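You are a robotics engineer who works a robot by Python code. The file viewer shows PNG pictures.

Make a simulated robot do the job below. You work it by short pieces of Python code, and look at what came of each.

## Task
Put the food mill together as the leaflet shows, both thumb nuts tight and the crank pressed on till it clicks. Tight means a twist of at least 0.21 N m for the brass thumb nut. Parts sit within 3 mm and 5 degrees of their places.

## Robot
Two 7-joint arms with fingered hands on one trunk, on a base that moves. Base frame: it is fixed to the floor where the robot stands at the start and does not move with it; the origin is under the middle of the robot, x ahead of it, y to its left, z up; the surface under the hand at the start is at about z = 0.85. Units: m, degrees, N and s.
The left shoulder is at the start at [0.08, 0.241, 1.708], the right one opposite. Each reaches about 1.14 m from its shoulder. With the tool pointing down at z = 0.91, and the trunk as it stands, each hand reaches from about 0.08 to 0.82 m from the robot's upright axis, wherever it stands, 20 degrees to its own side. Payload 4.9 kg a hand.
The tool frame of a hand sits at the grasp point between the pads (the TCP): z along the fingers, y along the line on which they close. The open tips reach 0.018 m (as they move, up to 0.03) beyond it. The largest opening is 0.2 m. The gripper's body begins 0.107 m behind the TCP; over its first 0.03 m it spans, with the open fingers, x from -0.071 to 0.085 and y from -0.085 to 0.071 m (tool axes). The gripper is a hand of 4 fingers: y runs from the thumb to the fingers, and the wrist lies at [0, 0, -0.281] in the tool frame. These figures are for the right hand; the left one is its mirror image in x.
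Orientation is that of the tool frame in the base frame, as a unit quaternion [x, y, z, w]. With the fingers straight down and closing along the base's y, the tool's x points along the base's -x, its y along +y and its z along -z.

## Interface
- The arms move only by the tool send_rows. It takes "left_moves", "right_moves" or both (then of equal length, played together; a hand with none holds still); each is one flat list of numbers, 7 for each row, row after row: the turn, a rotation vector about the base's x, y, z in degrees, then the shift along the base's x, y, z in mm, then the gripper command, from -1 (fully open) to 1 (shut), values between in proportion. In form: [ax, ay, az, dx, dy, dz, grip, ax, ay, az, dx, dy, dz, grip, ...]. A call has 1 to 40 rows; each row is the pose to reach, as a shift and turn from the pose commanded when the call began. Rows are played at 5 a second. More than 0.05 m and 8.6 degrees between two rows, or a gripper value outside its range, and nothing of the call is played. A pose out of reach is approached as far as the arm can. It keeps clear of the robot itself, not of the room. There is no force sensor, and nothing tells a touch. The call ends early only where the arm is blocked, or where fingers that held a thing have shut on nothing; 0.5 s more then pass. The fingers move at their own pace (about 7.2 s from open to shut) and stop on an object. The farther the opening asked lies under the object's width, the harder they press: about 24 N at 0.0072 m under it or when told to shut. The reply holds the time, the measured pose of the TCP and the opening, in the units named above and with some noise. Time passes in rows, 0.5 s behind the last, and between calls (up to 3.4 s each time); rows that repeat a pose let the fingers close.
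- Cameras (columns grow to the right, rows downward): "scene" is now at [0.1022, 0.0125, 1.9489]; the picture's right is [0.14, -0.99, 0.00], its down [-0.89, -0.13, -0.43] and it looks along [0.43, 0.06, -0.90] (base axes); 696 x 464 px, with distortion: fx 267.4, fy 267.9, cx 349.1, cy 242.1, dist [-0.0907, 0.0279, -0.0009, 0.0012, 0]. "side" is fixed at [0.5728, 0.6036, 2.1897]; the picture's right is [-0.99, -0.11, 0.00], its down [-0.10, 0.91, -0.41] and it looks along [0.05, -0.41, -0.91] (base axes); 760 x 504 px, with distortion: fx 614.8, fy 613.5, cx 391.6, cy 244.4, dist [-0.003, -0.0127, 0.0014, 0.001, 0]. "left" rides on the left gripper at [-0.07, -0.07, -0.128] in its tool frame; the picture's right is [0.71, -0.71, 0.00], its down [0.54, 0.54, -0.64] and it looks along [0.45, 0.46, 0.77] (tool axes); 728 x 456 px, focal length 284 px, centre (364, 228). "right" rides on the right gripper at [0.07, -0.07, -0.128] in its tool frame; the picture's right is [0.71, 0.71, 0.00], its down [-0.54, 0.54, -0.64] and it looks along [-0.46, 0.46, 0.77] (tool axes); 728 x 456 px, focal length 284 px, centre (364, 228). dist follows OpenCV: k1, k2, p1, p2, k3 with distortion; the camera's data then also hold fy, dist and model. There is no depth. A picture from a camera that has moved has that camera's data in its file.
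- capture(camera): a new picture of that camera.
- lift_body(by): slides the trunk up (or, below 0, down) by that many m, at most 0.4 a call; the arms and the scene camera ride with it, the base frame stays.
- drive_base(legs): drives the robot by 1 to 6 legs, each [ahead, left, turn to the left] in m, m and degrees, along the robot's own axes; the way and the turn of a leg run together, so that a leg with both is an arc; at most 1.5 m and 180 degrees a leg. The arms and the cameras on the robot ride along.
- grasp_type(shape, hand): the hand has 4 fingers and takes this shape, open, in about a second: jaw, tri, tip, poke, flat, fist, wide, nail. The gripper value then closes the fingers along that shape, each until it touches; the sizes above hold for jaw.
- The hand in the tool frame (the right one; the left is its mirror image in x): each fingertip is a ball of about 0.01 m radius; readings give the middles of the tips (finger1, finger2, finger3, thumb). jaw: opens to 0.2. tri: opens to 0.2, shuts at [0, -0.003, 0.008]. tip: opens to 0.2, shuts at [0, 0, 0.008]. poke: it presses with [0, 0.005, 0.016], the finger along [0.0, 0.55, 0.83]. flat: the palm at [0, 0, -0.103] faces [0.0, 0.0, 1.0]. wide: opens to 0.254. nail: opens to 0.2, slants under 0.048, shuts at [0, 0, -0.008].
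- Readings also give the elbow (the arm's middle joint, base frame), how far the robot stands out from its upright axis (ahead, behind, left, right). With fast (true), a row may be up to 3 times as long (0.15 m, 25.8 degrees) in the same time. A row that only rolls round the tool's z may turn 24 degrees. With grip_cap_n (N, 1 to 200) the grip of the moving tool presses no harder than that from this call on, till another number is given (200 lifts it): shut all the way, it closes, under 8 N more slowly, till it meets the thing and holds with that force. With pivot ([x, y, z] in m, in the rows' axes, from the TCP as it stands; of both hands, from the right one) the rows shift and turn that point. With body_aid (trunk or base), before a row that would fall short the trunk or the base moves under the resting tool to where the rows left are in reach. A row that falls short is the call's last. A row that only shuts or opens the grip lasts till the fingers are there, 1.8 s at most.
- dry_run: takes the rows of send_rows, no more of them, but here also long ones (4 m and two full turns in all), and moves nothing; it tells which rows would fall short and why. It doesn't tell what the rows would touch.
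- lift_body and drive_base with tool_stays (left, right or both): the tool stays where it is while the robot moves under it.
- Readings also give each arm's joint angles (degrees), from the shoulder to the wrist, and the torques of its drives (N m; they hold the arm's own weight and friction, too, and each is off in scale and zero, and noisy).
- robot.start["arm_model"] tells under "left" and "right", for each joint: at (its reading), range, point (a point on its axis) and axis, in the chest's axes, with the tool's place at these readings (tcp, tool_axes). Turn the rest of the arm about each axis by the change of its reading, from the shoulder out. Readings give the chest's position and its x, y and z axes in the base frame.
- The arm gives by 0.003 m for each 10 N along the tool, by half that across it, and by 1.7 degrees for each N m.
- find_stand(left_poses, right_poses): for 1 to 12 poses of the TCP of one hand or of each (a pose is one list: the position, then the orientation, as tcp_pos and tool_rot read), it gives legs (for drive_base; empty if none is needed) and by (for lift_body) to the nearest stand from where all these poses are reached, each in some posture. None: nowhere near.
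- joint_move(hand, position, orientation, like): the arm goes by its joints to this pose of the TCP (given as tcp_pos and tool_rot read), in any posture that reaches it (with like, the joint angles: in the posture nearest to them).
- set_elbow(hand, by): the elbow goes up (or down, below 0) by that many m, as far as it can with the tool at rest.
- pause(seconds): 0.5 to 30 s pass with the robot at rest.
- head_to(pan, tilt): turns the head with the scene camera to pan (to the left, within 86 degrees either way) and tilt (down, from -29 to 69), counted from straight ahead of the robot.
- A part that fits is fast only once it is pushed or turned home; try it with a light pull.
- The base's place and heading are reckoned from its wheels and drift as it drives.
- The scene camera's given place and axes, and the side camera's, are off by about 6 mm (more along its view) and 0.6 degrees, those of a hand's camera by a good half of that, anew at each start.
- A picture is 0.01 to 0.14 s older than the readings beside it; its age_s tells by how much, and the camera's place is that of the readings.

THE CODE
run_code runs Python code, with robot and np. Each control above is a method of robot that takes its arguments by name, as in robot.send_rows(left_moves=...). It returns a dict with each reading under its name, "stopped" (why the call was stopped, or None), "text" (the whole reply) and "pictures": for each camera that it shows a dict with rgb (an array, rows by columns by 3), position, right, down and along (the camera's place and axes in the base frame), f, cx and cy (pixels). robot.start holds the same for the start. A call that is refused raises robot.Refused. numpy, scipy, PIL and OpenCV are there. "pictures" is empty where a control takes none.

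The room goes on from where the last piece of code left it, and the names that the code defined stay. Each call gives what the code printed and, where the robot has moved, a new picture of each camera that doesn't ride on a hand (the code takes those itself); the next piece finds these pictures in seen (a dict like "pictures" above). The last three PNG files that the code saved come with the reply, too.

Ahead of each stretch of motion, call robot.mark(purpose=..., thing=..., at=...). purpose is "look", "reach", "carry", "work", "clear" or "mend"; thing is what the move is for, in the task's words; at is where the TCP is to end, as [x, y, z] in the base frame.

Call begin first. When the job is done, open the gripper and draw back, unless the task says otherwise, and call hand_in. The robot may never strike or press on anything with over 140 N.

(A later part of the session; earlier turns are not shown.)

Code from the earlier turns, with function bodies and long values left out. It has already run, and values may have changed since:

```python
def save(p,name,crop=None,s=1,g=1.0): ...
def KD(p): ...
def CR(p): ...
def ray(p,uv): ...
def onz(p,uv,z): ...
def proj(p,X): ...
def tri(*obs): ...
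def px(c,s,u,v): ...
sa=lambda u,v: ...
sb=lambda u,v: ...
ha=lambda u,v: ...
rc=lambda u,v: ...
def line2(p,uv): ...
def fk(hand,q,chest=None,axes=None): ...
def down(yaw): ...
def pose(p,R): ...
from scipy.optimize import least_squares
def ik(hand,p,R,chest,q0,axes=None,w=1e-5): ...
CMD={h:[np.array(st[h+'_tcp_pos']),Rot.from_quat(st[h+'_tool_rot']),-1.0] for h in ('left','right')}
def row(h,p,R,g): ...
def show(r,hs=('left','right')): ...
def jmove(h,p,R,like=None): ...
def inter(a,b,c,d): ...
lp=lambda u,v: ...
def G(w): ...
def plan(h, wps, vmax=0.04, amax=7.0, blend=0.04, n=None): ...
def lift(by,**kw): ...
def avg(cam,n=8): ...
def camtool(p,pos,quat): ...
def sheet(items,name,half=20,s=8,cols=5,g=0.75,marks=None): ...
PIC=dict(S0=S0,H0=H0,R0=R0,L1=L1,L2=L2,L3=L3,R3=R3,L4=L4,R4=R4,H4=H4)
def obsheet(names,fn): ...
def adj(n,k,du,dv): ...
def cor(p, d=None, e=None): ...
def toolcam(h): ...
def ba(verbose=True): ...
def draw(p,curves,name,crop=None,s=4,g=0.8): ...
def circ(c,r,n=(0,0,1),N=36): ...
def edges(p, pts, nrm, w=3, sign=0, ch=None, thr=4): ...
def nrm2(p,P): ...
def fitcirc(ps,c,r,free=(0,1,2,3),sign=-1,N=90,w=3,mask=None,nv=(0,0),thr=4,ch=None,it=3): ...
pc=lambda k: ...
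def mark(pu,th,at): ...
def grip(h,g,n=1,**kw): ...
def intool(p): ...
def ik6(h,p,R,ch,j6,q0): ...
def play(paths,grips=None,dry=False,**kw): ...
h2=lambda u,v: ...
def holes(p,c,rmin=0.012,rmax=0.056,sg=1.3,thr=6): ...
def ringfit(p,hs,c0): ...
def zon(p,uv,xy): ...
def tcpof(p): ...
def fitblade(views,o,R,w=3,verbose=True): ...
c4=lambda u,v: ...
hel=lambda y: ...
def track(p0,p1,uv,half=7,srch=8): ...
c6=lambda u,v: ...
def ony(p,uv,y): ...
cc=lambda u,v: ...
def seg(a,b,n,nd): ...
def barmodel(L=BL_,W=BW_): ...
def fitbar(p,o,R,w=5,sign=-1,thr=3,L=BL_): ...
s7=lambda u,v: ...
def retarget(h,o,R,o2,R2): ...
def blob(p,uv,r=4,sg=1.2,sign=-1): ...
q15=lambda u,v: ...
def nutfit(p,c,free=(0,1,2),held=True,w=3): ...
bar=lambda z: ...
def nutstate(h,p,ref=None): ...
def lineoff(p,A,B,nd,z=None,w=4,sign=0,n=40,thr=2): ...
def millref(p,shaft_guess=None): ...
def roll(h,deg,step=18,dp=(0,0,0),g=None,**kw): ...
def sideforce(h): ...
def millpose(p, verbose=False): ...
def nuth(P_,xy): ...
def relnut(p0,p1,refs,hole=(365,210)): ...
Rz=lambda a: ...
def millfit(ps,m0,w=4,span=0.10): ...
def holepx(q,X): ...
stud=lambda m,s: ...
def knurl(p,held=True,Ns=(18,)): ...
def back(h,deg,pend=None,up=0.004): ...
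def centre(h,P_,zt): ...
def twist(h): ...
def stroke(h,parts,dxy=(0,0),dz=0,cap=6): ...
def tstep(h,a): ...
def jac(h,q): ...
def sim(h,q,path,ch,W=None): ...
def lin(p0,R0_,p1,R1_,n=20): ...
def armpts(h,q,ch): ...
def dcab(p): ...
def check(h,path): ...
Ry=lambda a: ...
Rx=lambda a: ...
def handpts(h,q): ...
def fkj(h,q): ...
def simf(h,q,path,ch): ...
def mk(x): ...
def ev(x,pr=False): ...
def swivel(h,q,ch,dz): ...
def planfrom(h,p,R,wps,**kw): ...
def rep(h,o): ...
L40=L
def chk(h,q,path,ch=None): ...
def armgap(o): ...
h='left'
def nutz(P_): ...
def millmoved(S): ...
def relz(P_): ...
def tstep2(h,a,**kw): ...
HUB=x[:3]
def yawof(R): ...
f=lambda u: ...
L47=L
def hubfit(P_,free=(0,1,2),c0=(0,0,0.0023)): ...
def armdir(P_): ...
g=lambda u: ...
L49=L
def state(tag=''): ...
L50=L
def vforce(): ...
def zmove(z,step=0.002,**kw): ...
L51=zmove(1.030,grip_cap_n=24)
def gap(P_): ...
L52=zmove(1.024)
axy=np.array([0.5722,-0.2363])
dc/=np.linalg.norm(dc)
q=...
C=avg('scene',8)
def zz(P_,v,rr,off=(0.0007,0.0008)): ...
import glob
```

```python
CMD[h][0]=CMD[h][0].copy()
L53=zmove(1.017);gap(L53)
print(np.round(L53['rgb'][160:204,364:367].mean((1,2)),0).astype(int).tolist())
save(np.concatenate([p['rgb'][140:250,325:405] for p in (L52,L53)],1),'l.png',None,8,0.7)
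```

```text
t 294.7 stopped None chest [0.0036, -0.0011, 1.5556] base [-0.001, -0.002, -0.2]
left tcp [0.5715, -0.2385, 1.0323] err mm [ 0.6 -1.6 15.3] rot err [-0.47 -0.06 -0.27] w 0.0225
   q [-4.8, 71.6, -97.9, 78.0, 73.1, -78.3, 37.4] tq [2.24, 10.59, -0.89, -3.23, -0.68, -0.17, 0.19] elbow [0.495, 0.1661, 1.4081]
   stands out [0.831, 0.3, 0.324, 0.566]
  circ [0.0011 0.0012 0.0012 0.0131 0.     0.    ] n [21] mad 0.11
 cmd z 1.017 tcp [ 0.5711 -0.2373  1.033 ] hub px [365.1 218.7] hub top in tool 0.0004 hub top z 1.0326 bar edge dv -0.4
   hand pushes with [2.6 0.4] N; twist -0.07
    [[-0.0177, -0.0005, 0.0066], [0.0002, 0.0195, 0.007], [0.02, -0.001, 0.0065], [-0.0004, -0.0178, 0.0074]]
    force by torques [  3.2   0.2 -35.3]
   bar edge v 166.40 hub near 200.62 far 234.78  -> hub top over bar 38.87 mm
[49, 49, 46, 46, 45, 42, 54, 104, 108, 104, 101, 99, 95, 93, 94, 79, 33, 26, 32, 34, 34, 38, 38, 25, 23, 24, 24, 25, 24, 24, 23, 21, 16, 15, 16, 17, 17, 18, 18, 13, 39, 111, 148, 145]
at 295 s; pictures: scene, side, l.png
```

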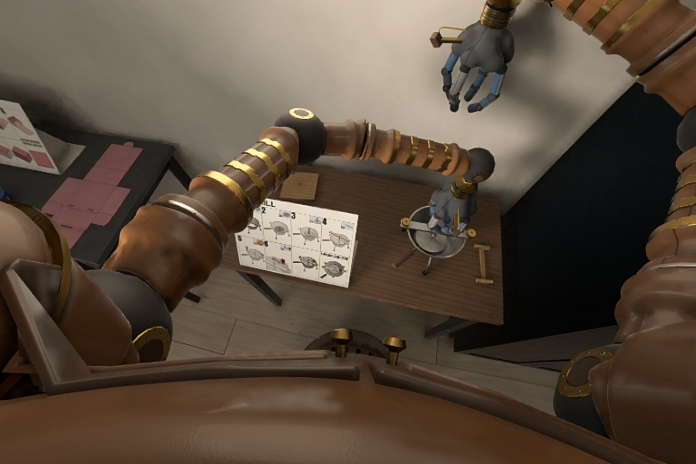

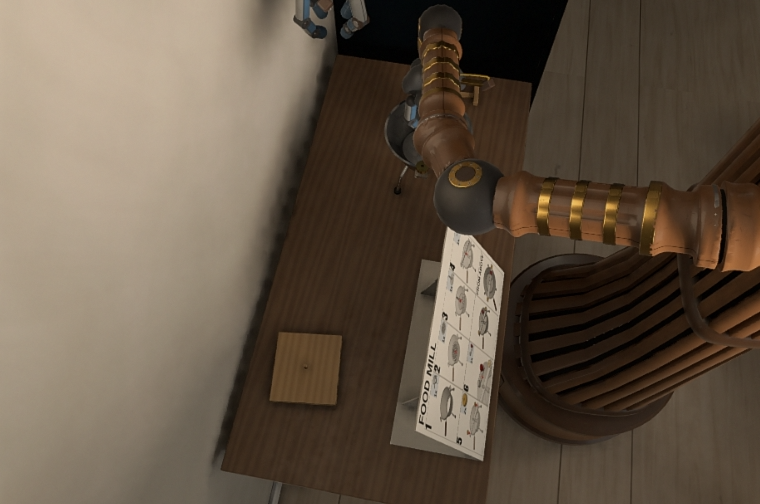

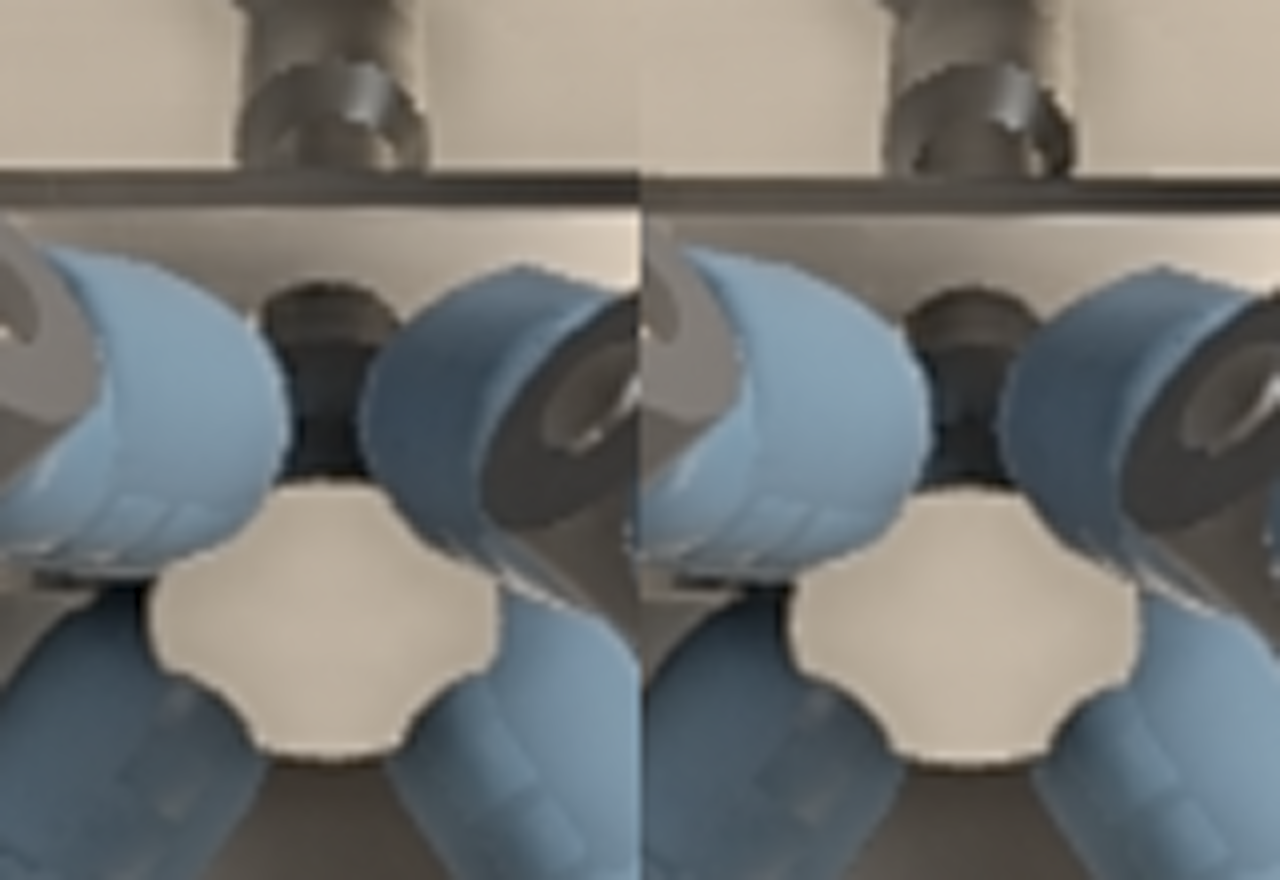

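```python
r=play({h:[(np.r_[CMD[h][0][:2],z],CMD[h][1]) for z in (1.021,1.026,1.030,1.033,1.035,1.0365,1.0378)]});L54=state();vforce();gap(L54)
print(np.round(L54['rgb'][160:204,364:367].mean((1,2)),0).astype(int).tolist())
save(np.concatenate([p['rgb'][120:250,325:405] for p in (L50,L53,L54)],1),'l.png',None,6,0.7)
```

```text
t 296.5 stopped None chest [0.0099, -0.0032, 1.5535] base [-0.001, -0.002, -0.2]
left tcp [0.5698, -0.236, 1.0366] err mm [-1.1  0.9 -1.2] rot err [-0.04  0.11 -0.27] w 0.0222
   q [-4.4, 71.8, -97.6, 79.2, 73.0, -79.3, 38.0] tq [2.37, 23.86, 16.84, 4.98, 0.08, -0.86, 0.22] elbow [0.4969, 0.1663, 1.4074]
   stands out [0.833, 0.3, 0.321, 0.569]
  circ [0.0009 0.0012 0.0025 0.0131 0.     0.    ] n [21] mad 0.11
 cmd z 1.0378 tcp [ 0.5693 -0.2349  1.0383] hub px [364.8 217.2] hub top in tool 0.0019 hub top z 1.0364 bar edge dv -1.1
   hand pushes with [-0.3  2.6] N; twist -0.04
    [[-0.0177, -0.0005, 0.0066], [0.0002, 0.0195, 0.007], [0.02, 0.0002, 0.0068], [-0.0004, -0.0178, 0.0074]]
    force by torques [-0.3  2.6  1. ]
   bar edge v 164.51 hub near 199.27 far 233.54  -> hub top over bar 40.18 mm
[51, 58, 59, 55, 64, 123, 127, 121, 118, 115, 111, 108, 108, 101, 49, 36, 42, 45, 48, 50, 54, 50, 25, 22, 24, 25, 25, 25, 23, 22, 20, 17, 17, 18, 18, 18, 17, 15, 13, 65, 146, 137, 134, 136]
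at 297 s; pictures: scene, side, l.png
```

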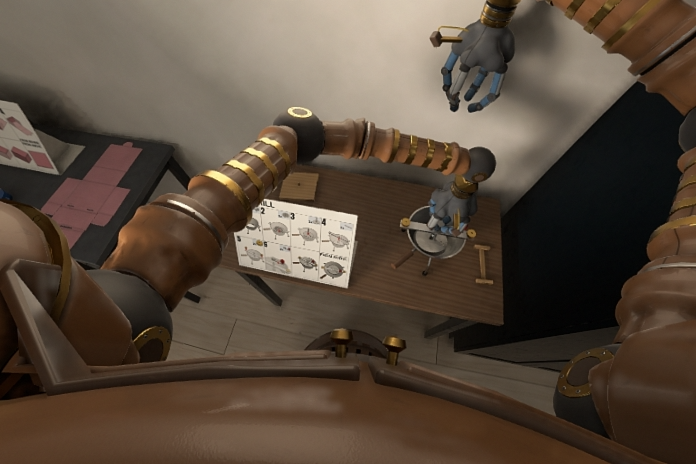

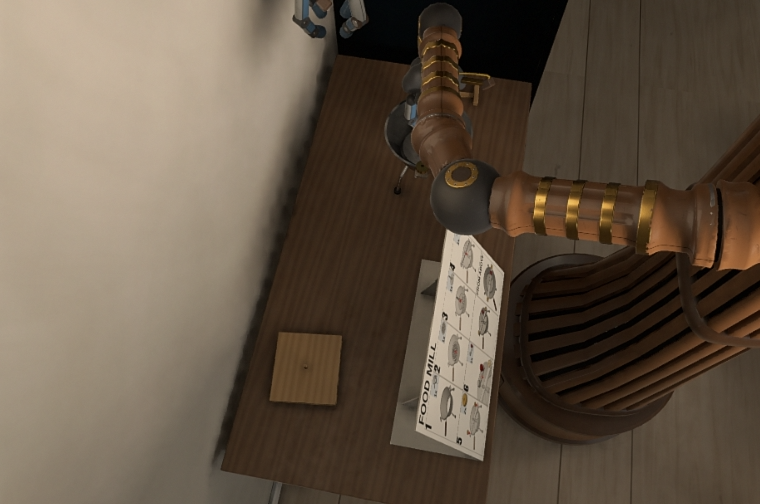

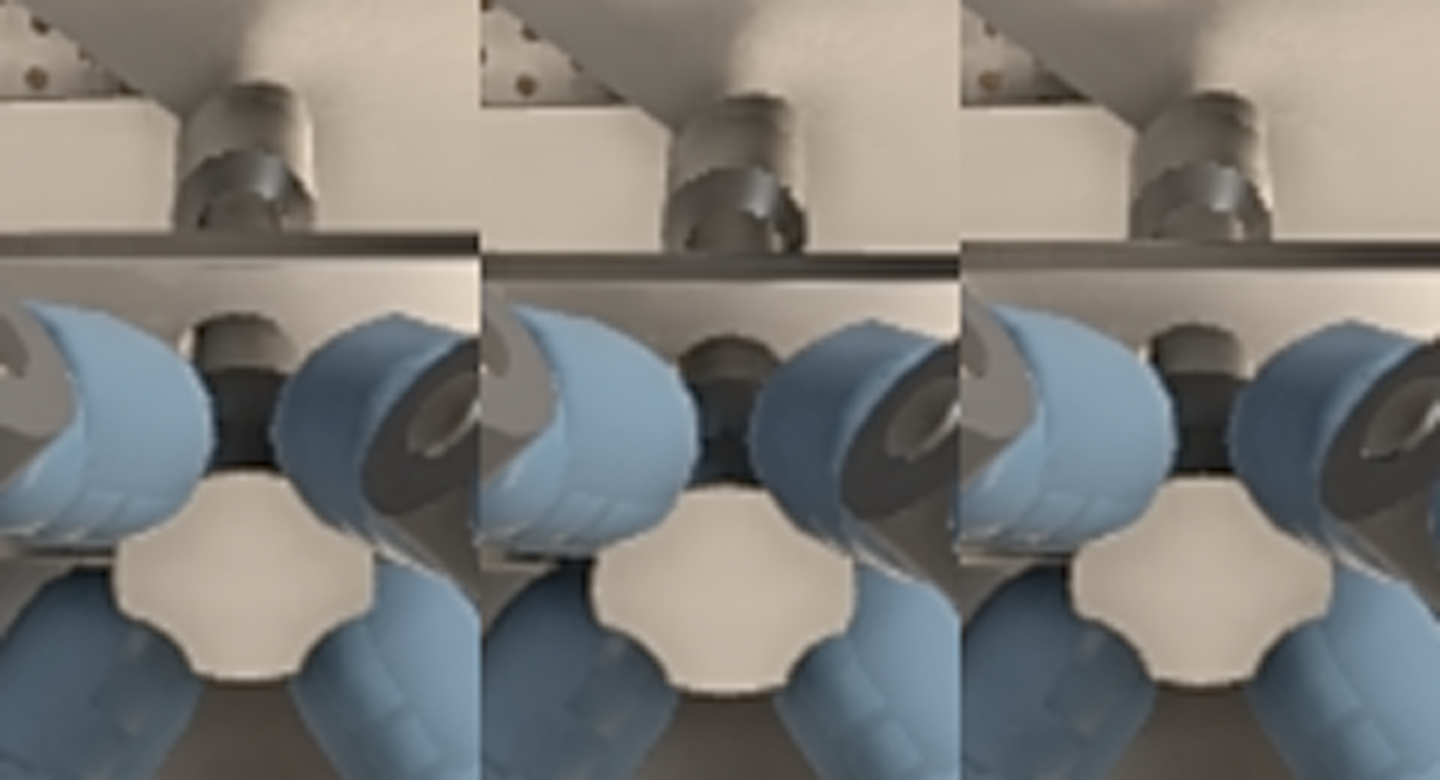

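```python
L55=zmove(1.042,0.0015);gap(L55)
for P_ in (L50,L53,L54,L55): print(np.round(P_['rgb'][128:168,360:364].mean((1,2)),0).astype(int).tolist())
save(np.concatenate([p['rgb'][100:230,315:400] for p in (L50,L53,L55)],1),'l.png',None,6,0.7)
```

```text
t 297.4 stopped None chest [0.0098, -0.0029, 1.5535] base [-0.001, -0.002, -0.2]
left tcp [0.5708, -0.2367, 1.0417] err mm [-0.1  0.2 -0.3] rot err [-0.04  0.11 -0.27] w 0.0222
   q [-4.4, 72.0, -97.3, 79.4, 73.2, -79.7, 38.0] tq [0.96, 25.54, 17.95, 5.36, 0.11, -0.54, 0.17] elbow [0.4997, 0.168, 1.4102]
   stands out [0.833, 0.3, 0.322, 0.569]
  circ [0.001  0.0012 0.0025 0.0131 0.     0.    ] n [21] mad 0.08
 cmd z 1.042 tcp [ 0.5713 -0.2356  1.0422] hub px [364.9 217.2] hub top in tool 0.0019 hub top z 1.0403 bar edge dv 0.85
   hand pushes with [-0.4  1.5] N; twist -0.09
    [[-0.0177, -0.0005, 0.0066], [0.0002, 0.0195, 0.007], [0.02, 0.0002, 0.0068], [-0.0004, -0.0178, 0.0074]]
    force by torques [-0.4  1.4  3.6]
   bar edge v 161.34 hub near 199.29 far 233.52  -> hub top over bar 44.84 mm
[75, 70, 66, 62, 59, 57, 51, 49, 52, 56, 57, 60, 63, 66, 67, 70, 72, 59, 37, 34, 36, 36, 35, 36, 41, 44, 41, 42, 44, 45, 50, 56, 55, 52, 59, 110, 100, 112, 110, 107]
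[79, 78, 76, 72, 69, 66, 62, 59, 57, 55, 53, 55, 56, 58, 61, 64, 68, 71, 74, 77, 71, 51, 39, 39, 40, 40, 40, 41, 42, 42, 38, 37, 36, 42, 52, 47, 46, 43, 57, 106]
[82, 80, 77, 73, 68, 65, 63, 61, 52, 51, 54, 56, 57, 58, 61, 63, 64, 65, 65, 60, 47, 46, 47, 46, 45, 44, 49, 55, 55, 54, 53, 54, 66, 61, 60, 57, 64, 114, 121, 115]
[76, 74, 71, 66, 62, 59, 56, 54, 55, 59, 60, 59, 62, 63, 66, 69, 70, 73, 76, 58, 46, 45, 46, 46, 44, 44, 41, 35, 51, 82, 73, 71, 71, 87, 97, 105, 104, 103, 102, 102]
at 297 s; pictures: scene, side, l.png
```

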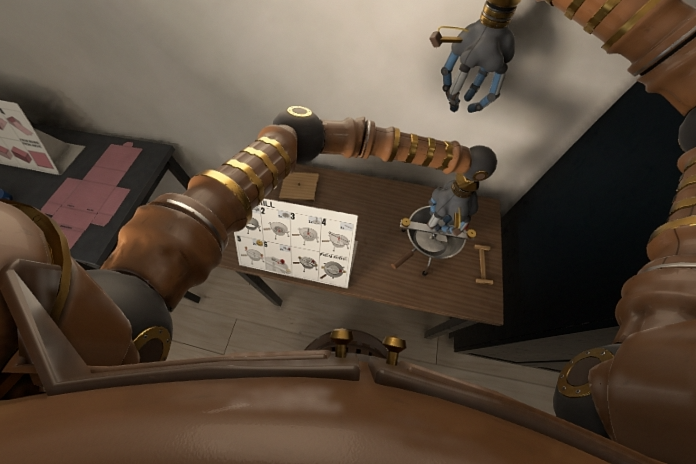

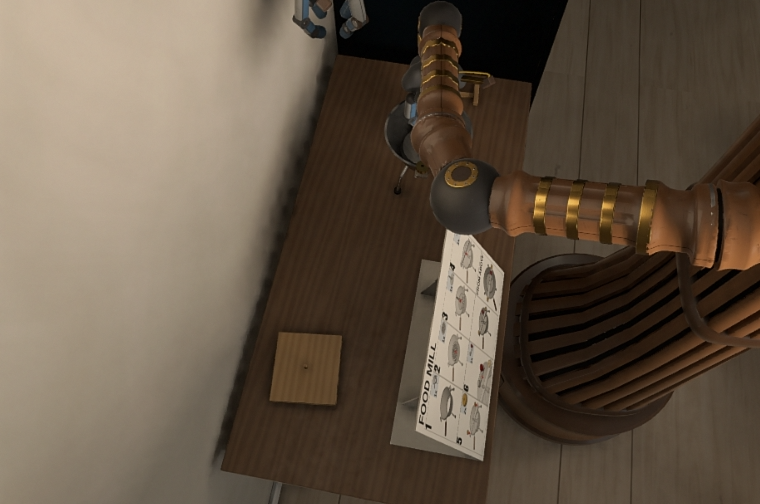

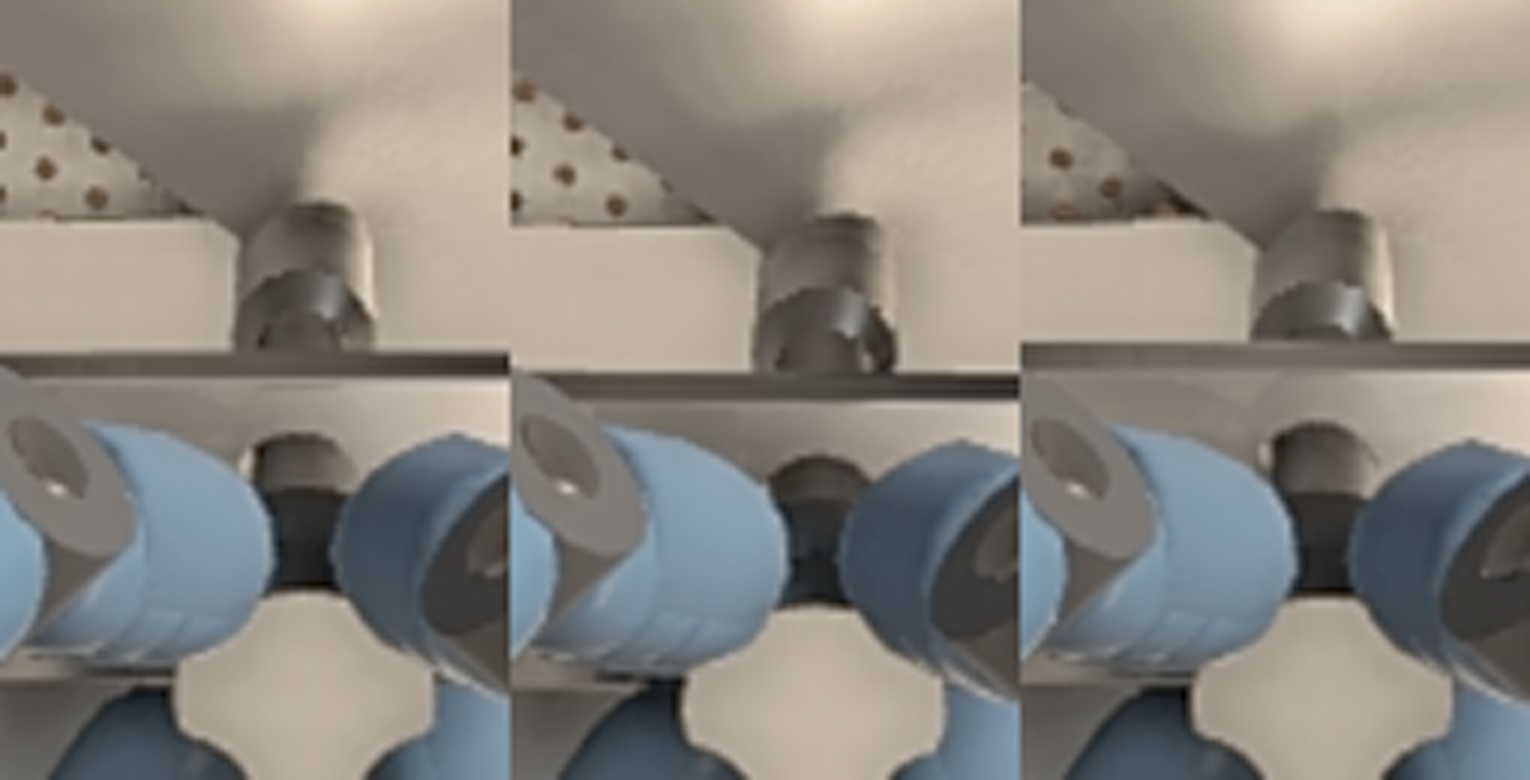

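```python
pxy=CMD[h][0][:2]+[0,-0.0004]
r=play({h:[(np.r_[pxy,z],CMD[h][1]) for z in (1.040,1.0375,1.035,1.0335)]});L56=state();vforce();gap(L56)
for P_ in (L51,L56): print(np.round(P_['rgb'][128:168,360:364].mean((1,2)),0).astype(int).tolist())
save(np.concatenate([p['rgb'][100:230,315:400] for p in (L51,L55,L56)],1),'l.png',None,6,0.7)
```

```text
t 298.7 stopped None chest [0.0088, -0.0029, 1.5545] base [-0.001, -0.002, -0.2]
left tcp [0.5722, -0.2361, 1.0338] err mm [1.3 1.2 0.3] rot err [ 0.07  0.15 -0.38] w 0.0223
   q [-4.8, 72.0, -98.1, 78.4, 73.5, -78.7, 37.7] tq [0.21, 22.47, 15.59, 3.19, -0.02, -0.23, 0.25] elbow [0.4993, 0.1635, 1.4099]
   stands out [0.833, 0.3, 0.323, 0.569]
  circ [0.0011 0.0014 0.0025 0.0131 0.     0.    ] n [21] mad 0.1
 cmd z 1.0335 tcp [ 0.573  -0.2352  1.0355] hub px [364.9 217.5] hub top in tool 0.0016 hub top z 1.0339 bar edge dv 1.7
   hand pushes with [0.2 0.4] N; twist -0.01
    [[-0.0177, -0.0005, 0.0066], [0.0002, 0.0195, 0.007], [0.02, 0.0002, 0.0068], [-0.0004, -0.0178, 0.0074]]
    force by torques [ 0.2  0.4 -3.5]
   bar edge v 164.44 hub near 199.43 far 233.61  -> hub top over bar 40.45 mm
[79, 79, 76, 73, 71, 66, 63, 62, 57, 47, 46, 46, 48, 49, 51, 54, 56, 57, 59, 61, 45, 35, 35, 36, 36, 35, 34, 37, 43, 44, 45, 46, 48, 50, 48, 43, 41, 45, 80, 88]
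[81, 77, 73, 69, 64, 61, 59, 53, 52, 54, 54, 56, 58, 61, 63, 65, 66, 67, 68, 48, 35, 35, 35, 36, 35, 34, 38, 41, 41, 40, 39, 41, 58, 55, 55, 52, 59, 106, 116, 111]
at 299 s; pictures: scene, side, l.png
```

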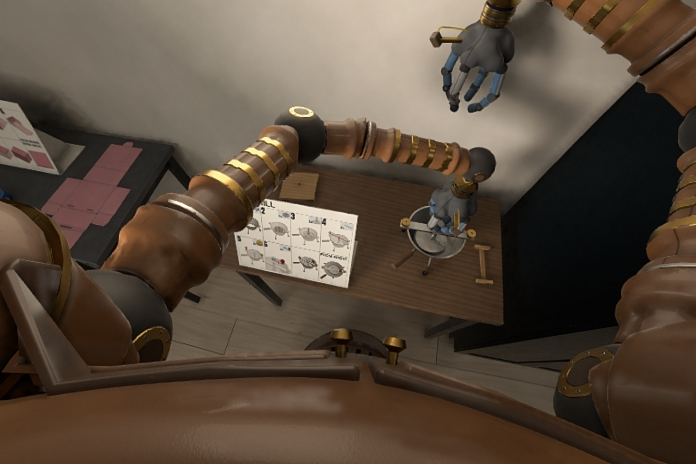

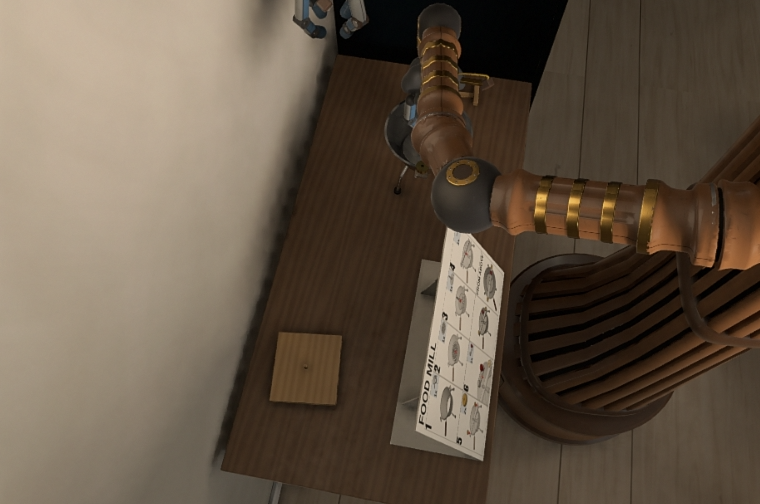

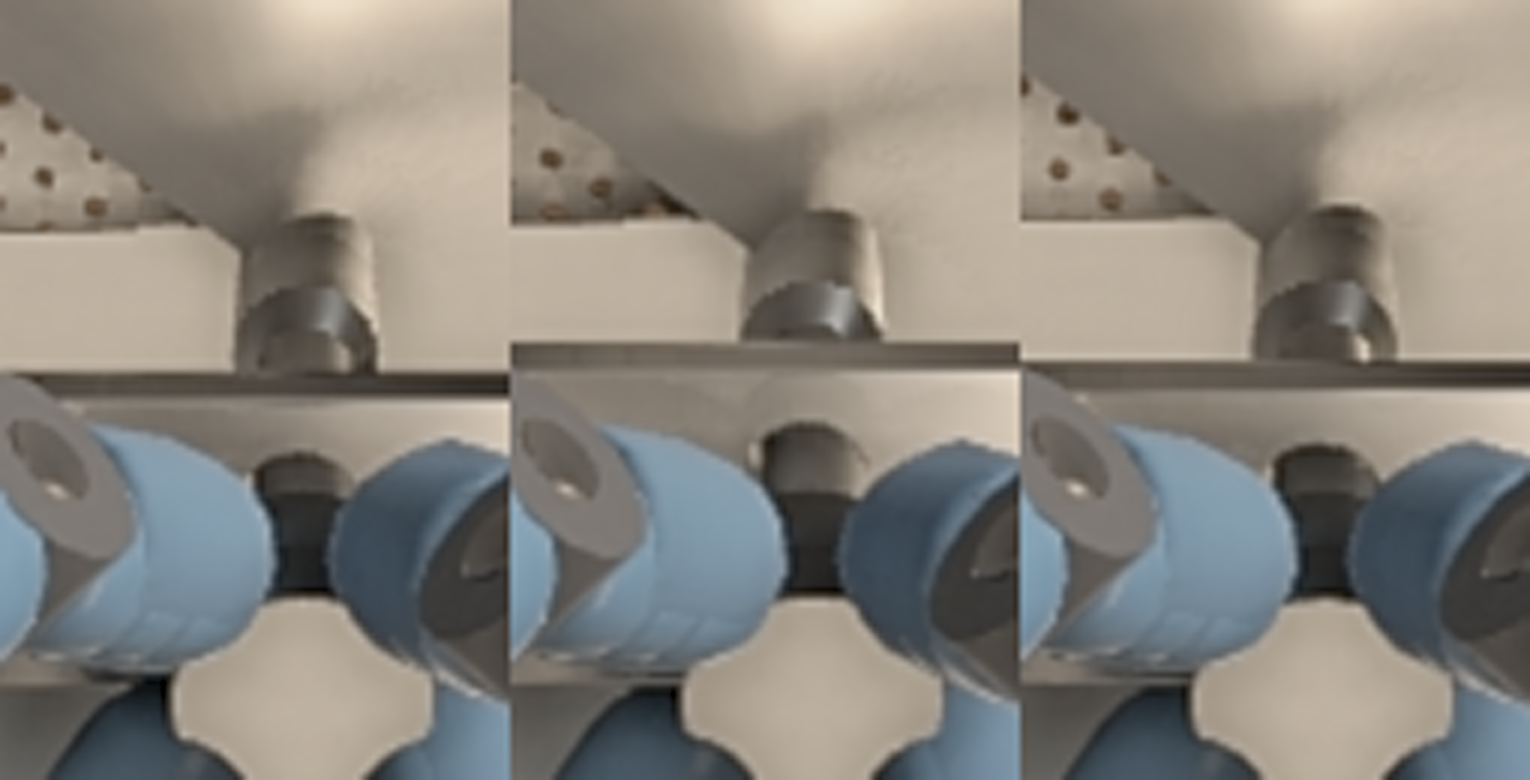

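```python
save(L56,'l.png',(180,40,560,320),3.5,0.7)
LL=dict(L50=L50,L51=L51,L52=L52,L53=L53,L54=L54,L55=L55,L56=L56)
for k,P_ in LL.items():
    t=intool(P_);print(k,end='');x=fitcirc([t],[0.0007,0.0008,0.049+(0.005 if k in('L50','L55') else 0)],0.1037,free=(0,1,2),sign=-1,N=360,w=4,thr=12)
```

```text
L50  circ [0.0009 0.0021 0.054  0.1037 0.     0.    ] n [198] mad 0.11
L51  circ [0.0009 0.0019 0.0493 0.1037 0.     0.    ] n [189] mad 0.1
L52  circ [0.0009 0.001  0.0487 0.1037 0.     0.    ] n [186] mad 0.11
L53  circ [0.0016 0.0005 0.0482 0.1037 0.     0.    ] n [191] mad 0.2
L54  circ [0.0006 0.0023 0.0517 0.1037 0.     0.    ] n [193] mad 0.1
L55  circ [0.0004 0.002  0.0559 0.1037 0.     0.    ] n [203] mad 0.1
L56  circ [0.0002 0.0011 0.0494 0.1037 0.     0.    ] n [181] mad 0.1
at 299 s; pictures: l.png
```

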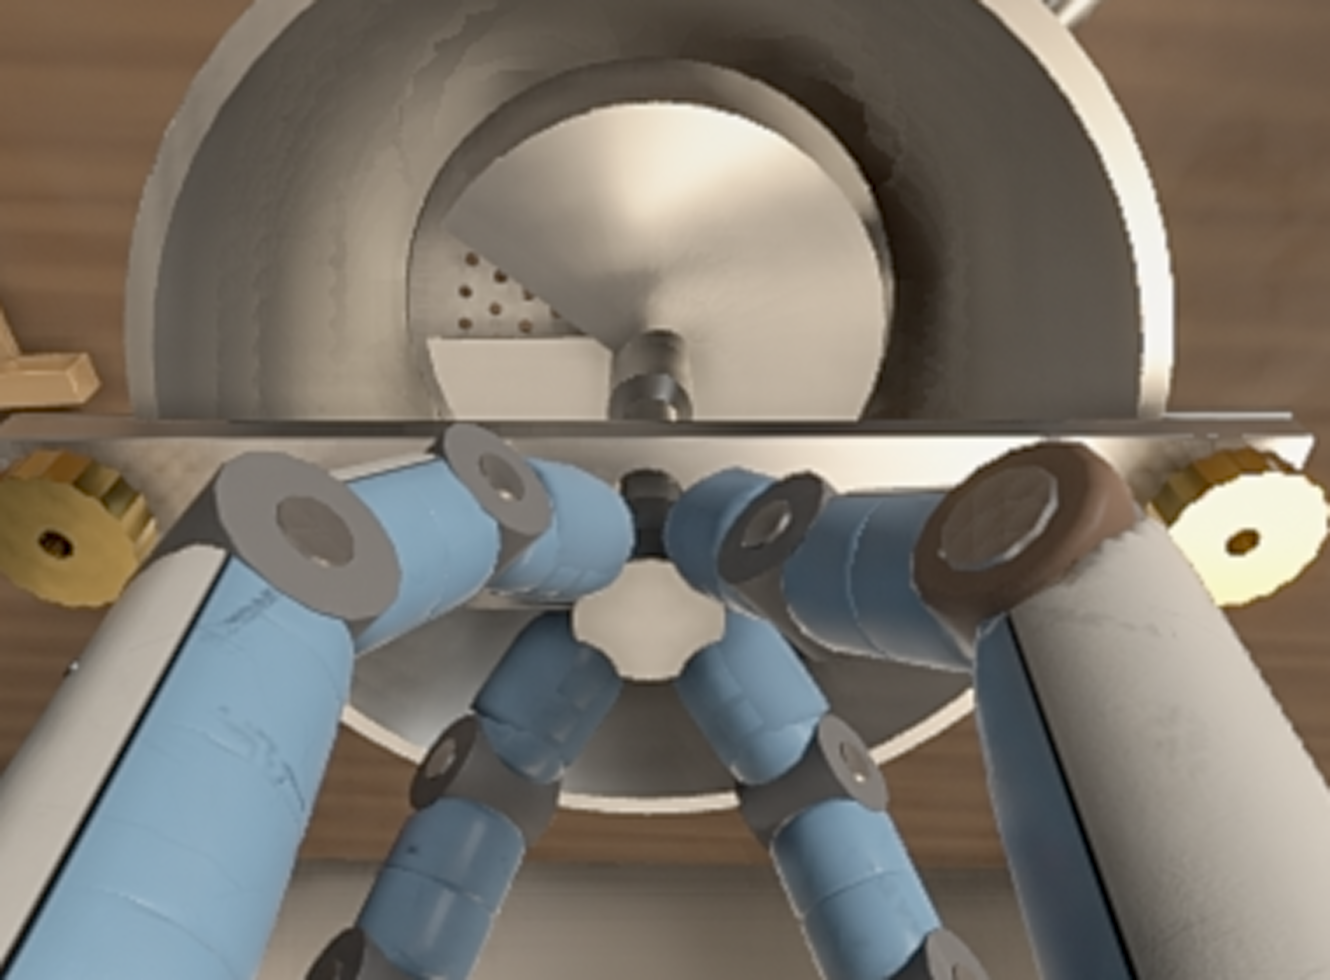

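```python
t0=intool(L56)
# blade outline: rays through its edge meet a cylinder of r=0.0585 about the shaft
def oncyl(t,uv,r,c,zr):
    o,d=ray(t,uv);oo=o[:2]-c;a=d[:2]@d[:2];b=2*oo@d[:2];cc=oo@oo-r*r;D=b*b-4*a*cc
    if D<0:return None
    X=[o+d*(-b+s*D**.5)/(2*a) for s in(-1,1)];return min(X,key=lambda x:abs(x[2]-zr))
cr=(180,40,560,320)
pts=[(500,160),(540,133),(580,115),(620,104),(660,101),(700,104),(740,115),(780,135),(820,168),(850,205),(872,250),(882,295),(880,340),(870,385),(860,410)]
from scipy.interpolate import splprep,splev
tck,_=splprep(np.array([px(cr,3.5,*p) for p in pts]).T,s=1);U=np.array(splev(np.linspace(0,1,120),tck)).T
U2=np.linspace(px(cr,3.5,429,350),px(cr,3.5,449,410),20)
def zb(u): 
    X=onz(t0,u,0.10);a=np.degrees(np.arctan2(*(tcpof(L56)[1].apply(X))[[1,0]]));return 1.0345-(0.9106+0.0394*((a+93)%360)/315)
B=np.array([onz(t0,u,zb(u)) for u in U]);B2=np.array([onz(t0,u,0.122) for u in U2])
def nr(t,P):
    a=proj(t,P);g=np.gradient(a,axis=0);n=np.c_[g[:,1],-g[:,0]];return n/np.linalg.norm(n,axis=1)[:,None]
def snap(t,P,sg):
    uv,ok=edges(t,P,nr(t,P),2.5,sg,None,5);return uv,ok
ref=[]
for P,sg in ((B,-1),(B2,1)):
    uv,ok=snap(t0,P,sg);ref.append((P,sg,((uv-proj(t0,P))*nr(t0,P)).sum(1),ok))
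for k,P_ in LL.items():
    t=intool(P_);d=np.array([0,0,0.004 if k=='L50' else 0])
    for it in range(2):
        E=[(P,nr(t,P+d),off,ok0,*snap(t,P+d,sg)) for P,sg,off,ok0 in ref]
        s=least_squares(lambda d:np.concatenate([(((uv-proj(t,P+d))*n).sum(1)-off)[ok&ok0] for P,n,off,ok0,uv,ok in E]),d,loss='cauchy',f_scale=0.3,x_scale=1e-3);d=s.x
    print(k,'blade in tool rel. L56 (mm)',(1000*d).round(2),len(s.fun),np.median(np.abs(s.fun)).round(2))
x=fitcirc([intool(L49)],[0.0007,0.0008,0.09],0.1037,free=(0,1,2),sign=-1,N=360,w=4,thr=12)
draw(L40,[circ(HUB,0.013,N=24),(circ(HUB-[0,0,0.02],0.013,N=36),(255,0,0)),(circ(HUB-[0,0,0.0223],0.013,N=36),(0,255,255))],'a.png',(190,70,260,135),14,0.5)
draw(L47,[circ([0.7822,0.4516,0.8728],0.013,N=24),(circ([0.7822,0.4516,0.8528],0.013,N=36),(255,0,0)),(circ([0.7822,0.4516,0.8505],0.013,N=36),(0,255,255))],'b.png',(325,170,405,240),13,0.5)
```

```text
L50 blade in tool rel. L56 (mm) [0.55 0.93 4.19] 140 0.16
L51 blade in tool rel. L56 (mm) [ 0.69  0.64 -0.13] 140 0.11
L52 blade in tool rel. L56 (mm) [ 0.95 -0.11 -0.31] 140 0.08
L53 blade in tool rel. L56 (mm) [ 1.79 -0.75 -0.15] 140 0.18
L54 blade in tool rel. L56 (mm) [-0.16  1.17 -0.47] 140 0.12
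L55 blade in tool rel. L56 (mm) [-0.15  0.77 -0.14] 140 0.18
L56 blade in tool rel. L56 (mm) [0. 0. 0.] 140 0.0
  circ [0.0023 0.0016 0.0894 0.1037 0.     0.    ] n [185] mad 0.1
at 299 s; pictures: a.png, b.png
```

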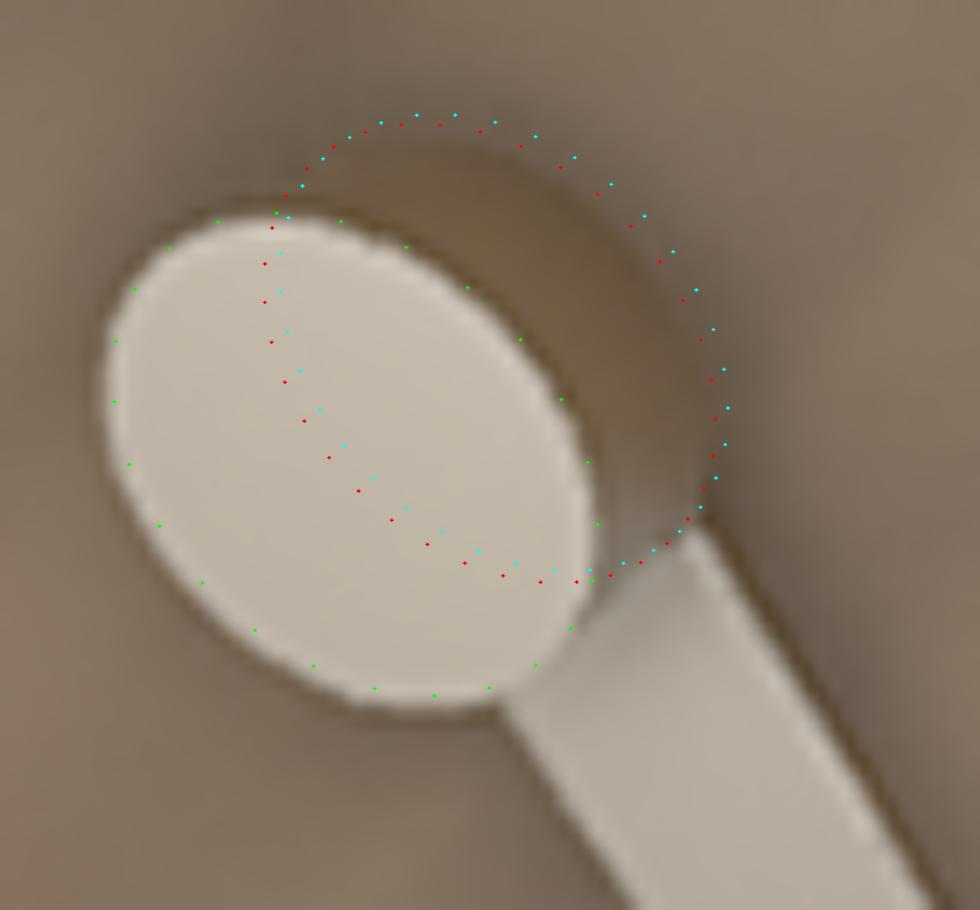

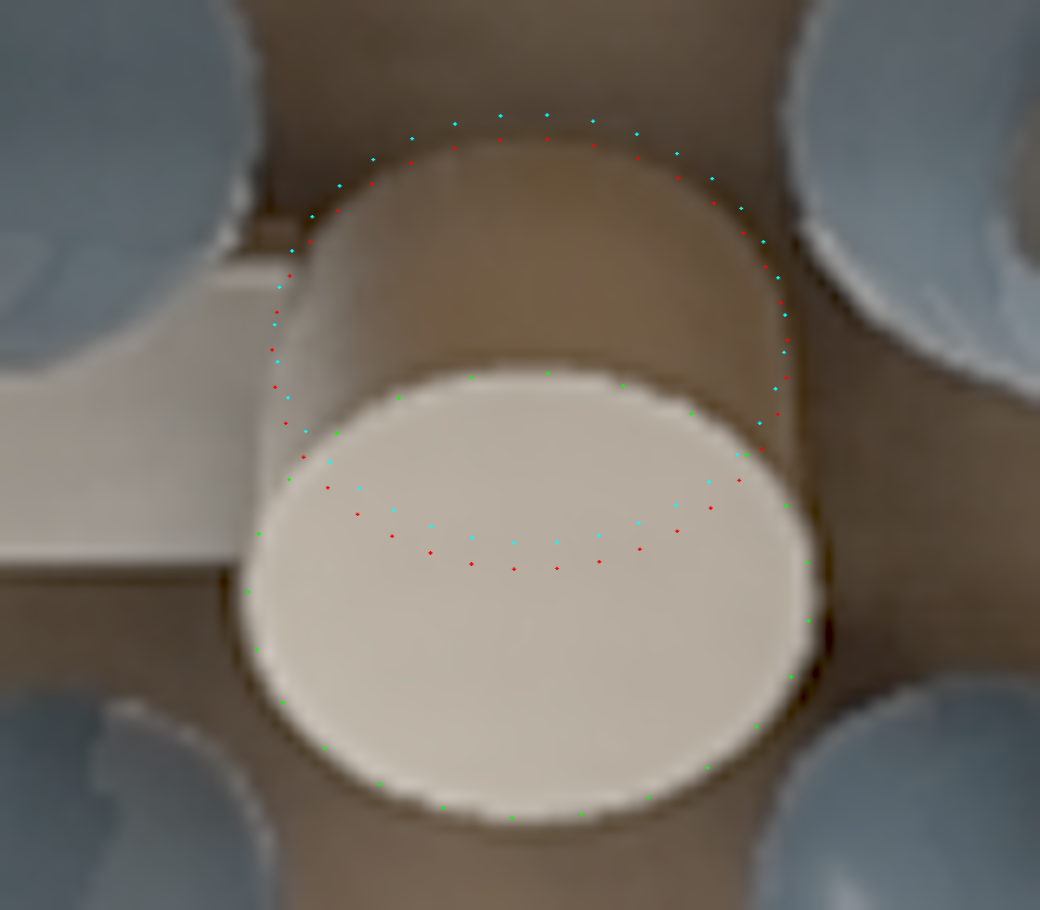

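```python
p0,R0=CMD[h][0].copy(),CMD[h][1];pe=np.array([0.46,0.04,1.22])
path=[(p0+[0,0,0.0008],R0)]*2+planfrom(h,p0+[0,0,0.0008],R0,[(p0+[0,0,0.07],R0),((0.51,-0.12,1.18),R0),(pe,R0)])
path=path[1:];path=[(p0,R0)]+path[1:]
o=check(h,path);print('gap',armgap(o));print(np.array([p for p,_ in path[:6]]).round(4))
r=play({h:path},{h:G(0.045)},dry=True)
assert armgap(o)>0.04
mark('clear','crank',pe)
r=play({h:path},{h:[G(0.045)]*len(path)})
S=avg('side',10);C=avg('scene',10);Rr=avg('right',10);L=avg('left',10)
save(S,'s.png',(365,60,505,205),7,0.7);save(C,'c.png',(385,180,505,285),9,0.7);save(Rr,'r.png',(140,0,330,180),6,0.8)
```

```text
left 15 rows; end [ 35.  83. -95. 132.  82. -91.  49.] elbow [0.47 0.45 1.5 ] margins [ 72.  41.  49.  15.  82.  24. 122.] cab 0.307 leaf(arm) 0.197 leaf(hand) 0.069 wall 0.239
gap 0.055
[[ 0.5709 -0.2373  1.0335]
 [ 0.5709 -0.2373  1.0406]
 [ 0.5709 -0.2372  1.0594]
 [ 0.5696 -0.2349  1.089 ]
 [ 0.5615 -0.2191  1.114 ]
 [ 0.548  -0.1931  1.1323]]
15 rows: every row is in reach
left fingertips at the last pose, as now bent (base frame): [[0.446, 0.029, 1.213], [0.473, 0.026, 1.213], [0.475, 0.054, 1.213], [0.448, 0.054, 1.213]]
t 303.6 stopped None chest [0.008, -0.0015, 1.553] base [-0.001, -0.002, -0.2]
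left tcp [0.4599, 0.0401, 1.2181] err mm [-0.1  0.1 -1.9] rot err [ 0.07  0.15 -0.27] w 0.0439
   q [34.2, 83.0, -94.2, 132.0, 81.8, -91.6, 49.5] tq [0.96, 17.35, 15.23, 2.47, -0.04, -0.18, 0.22] elbow [0.4716, 0.458, 1.4949]
   stands out [0.833, 0.3, 0.525, 0.567]
at 304 s; pictures: scene, side, s.png, c.png, r.png
```

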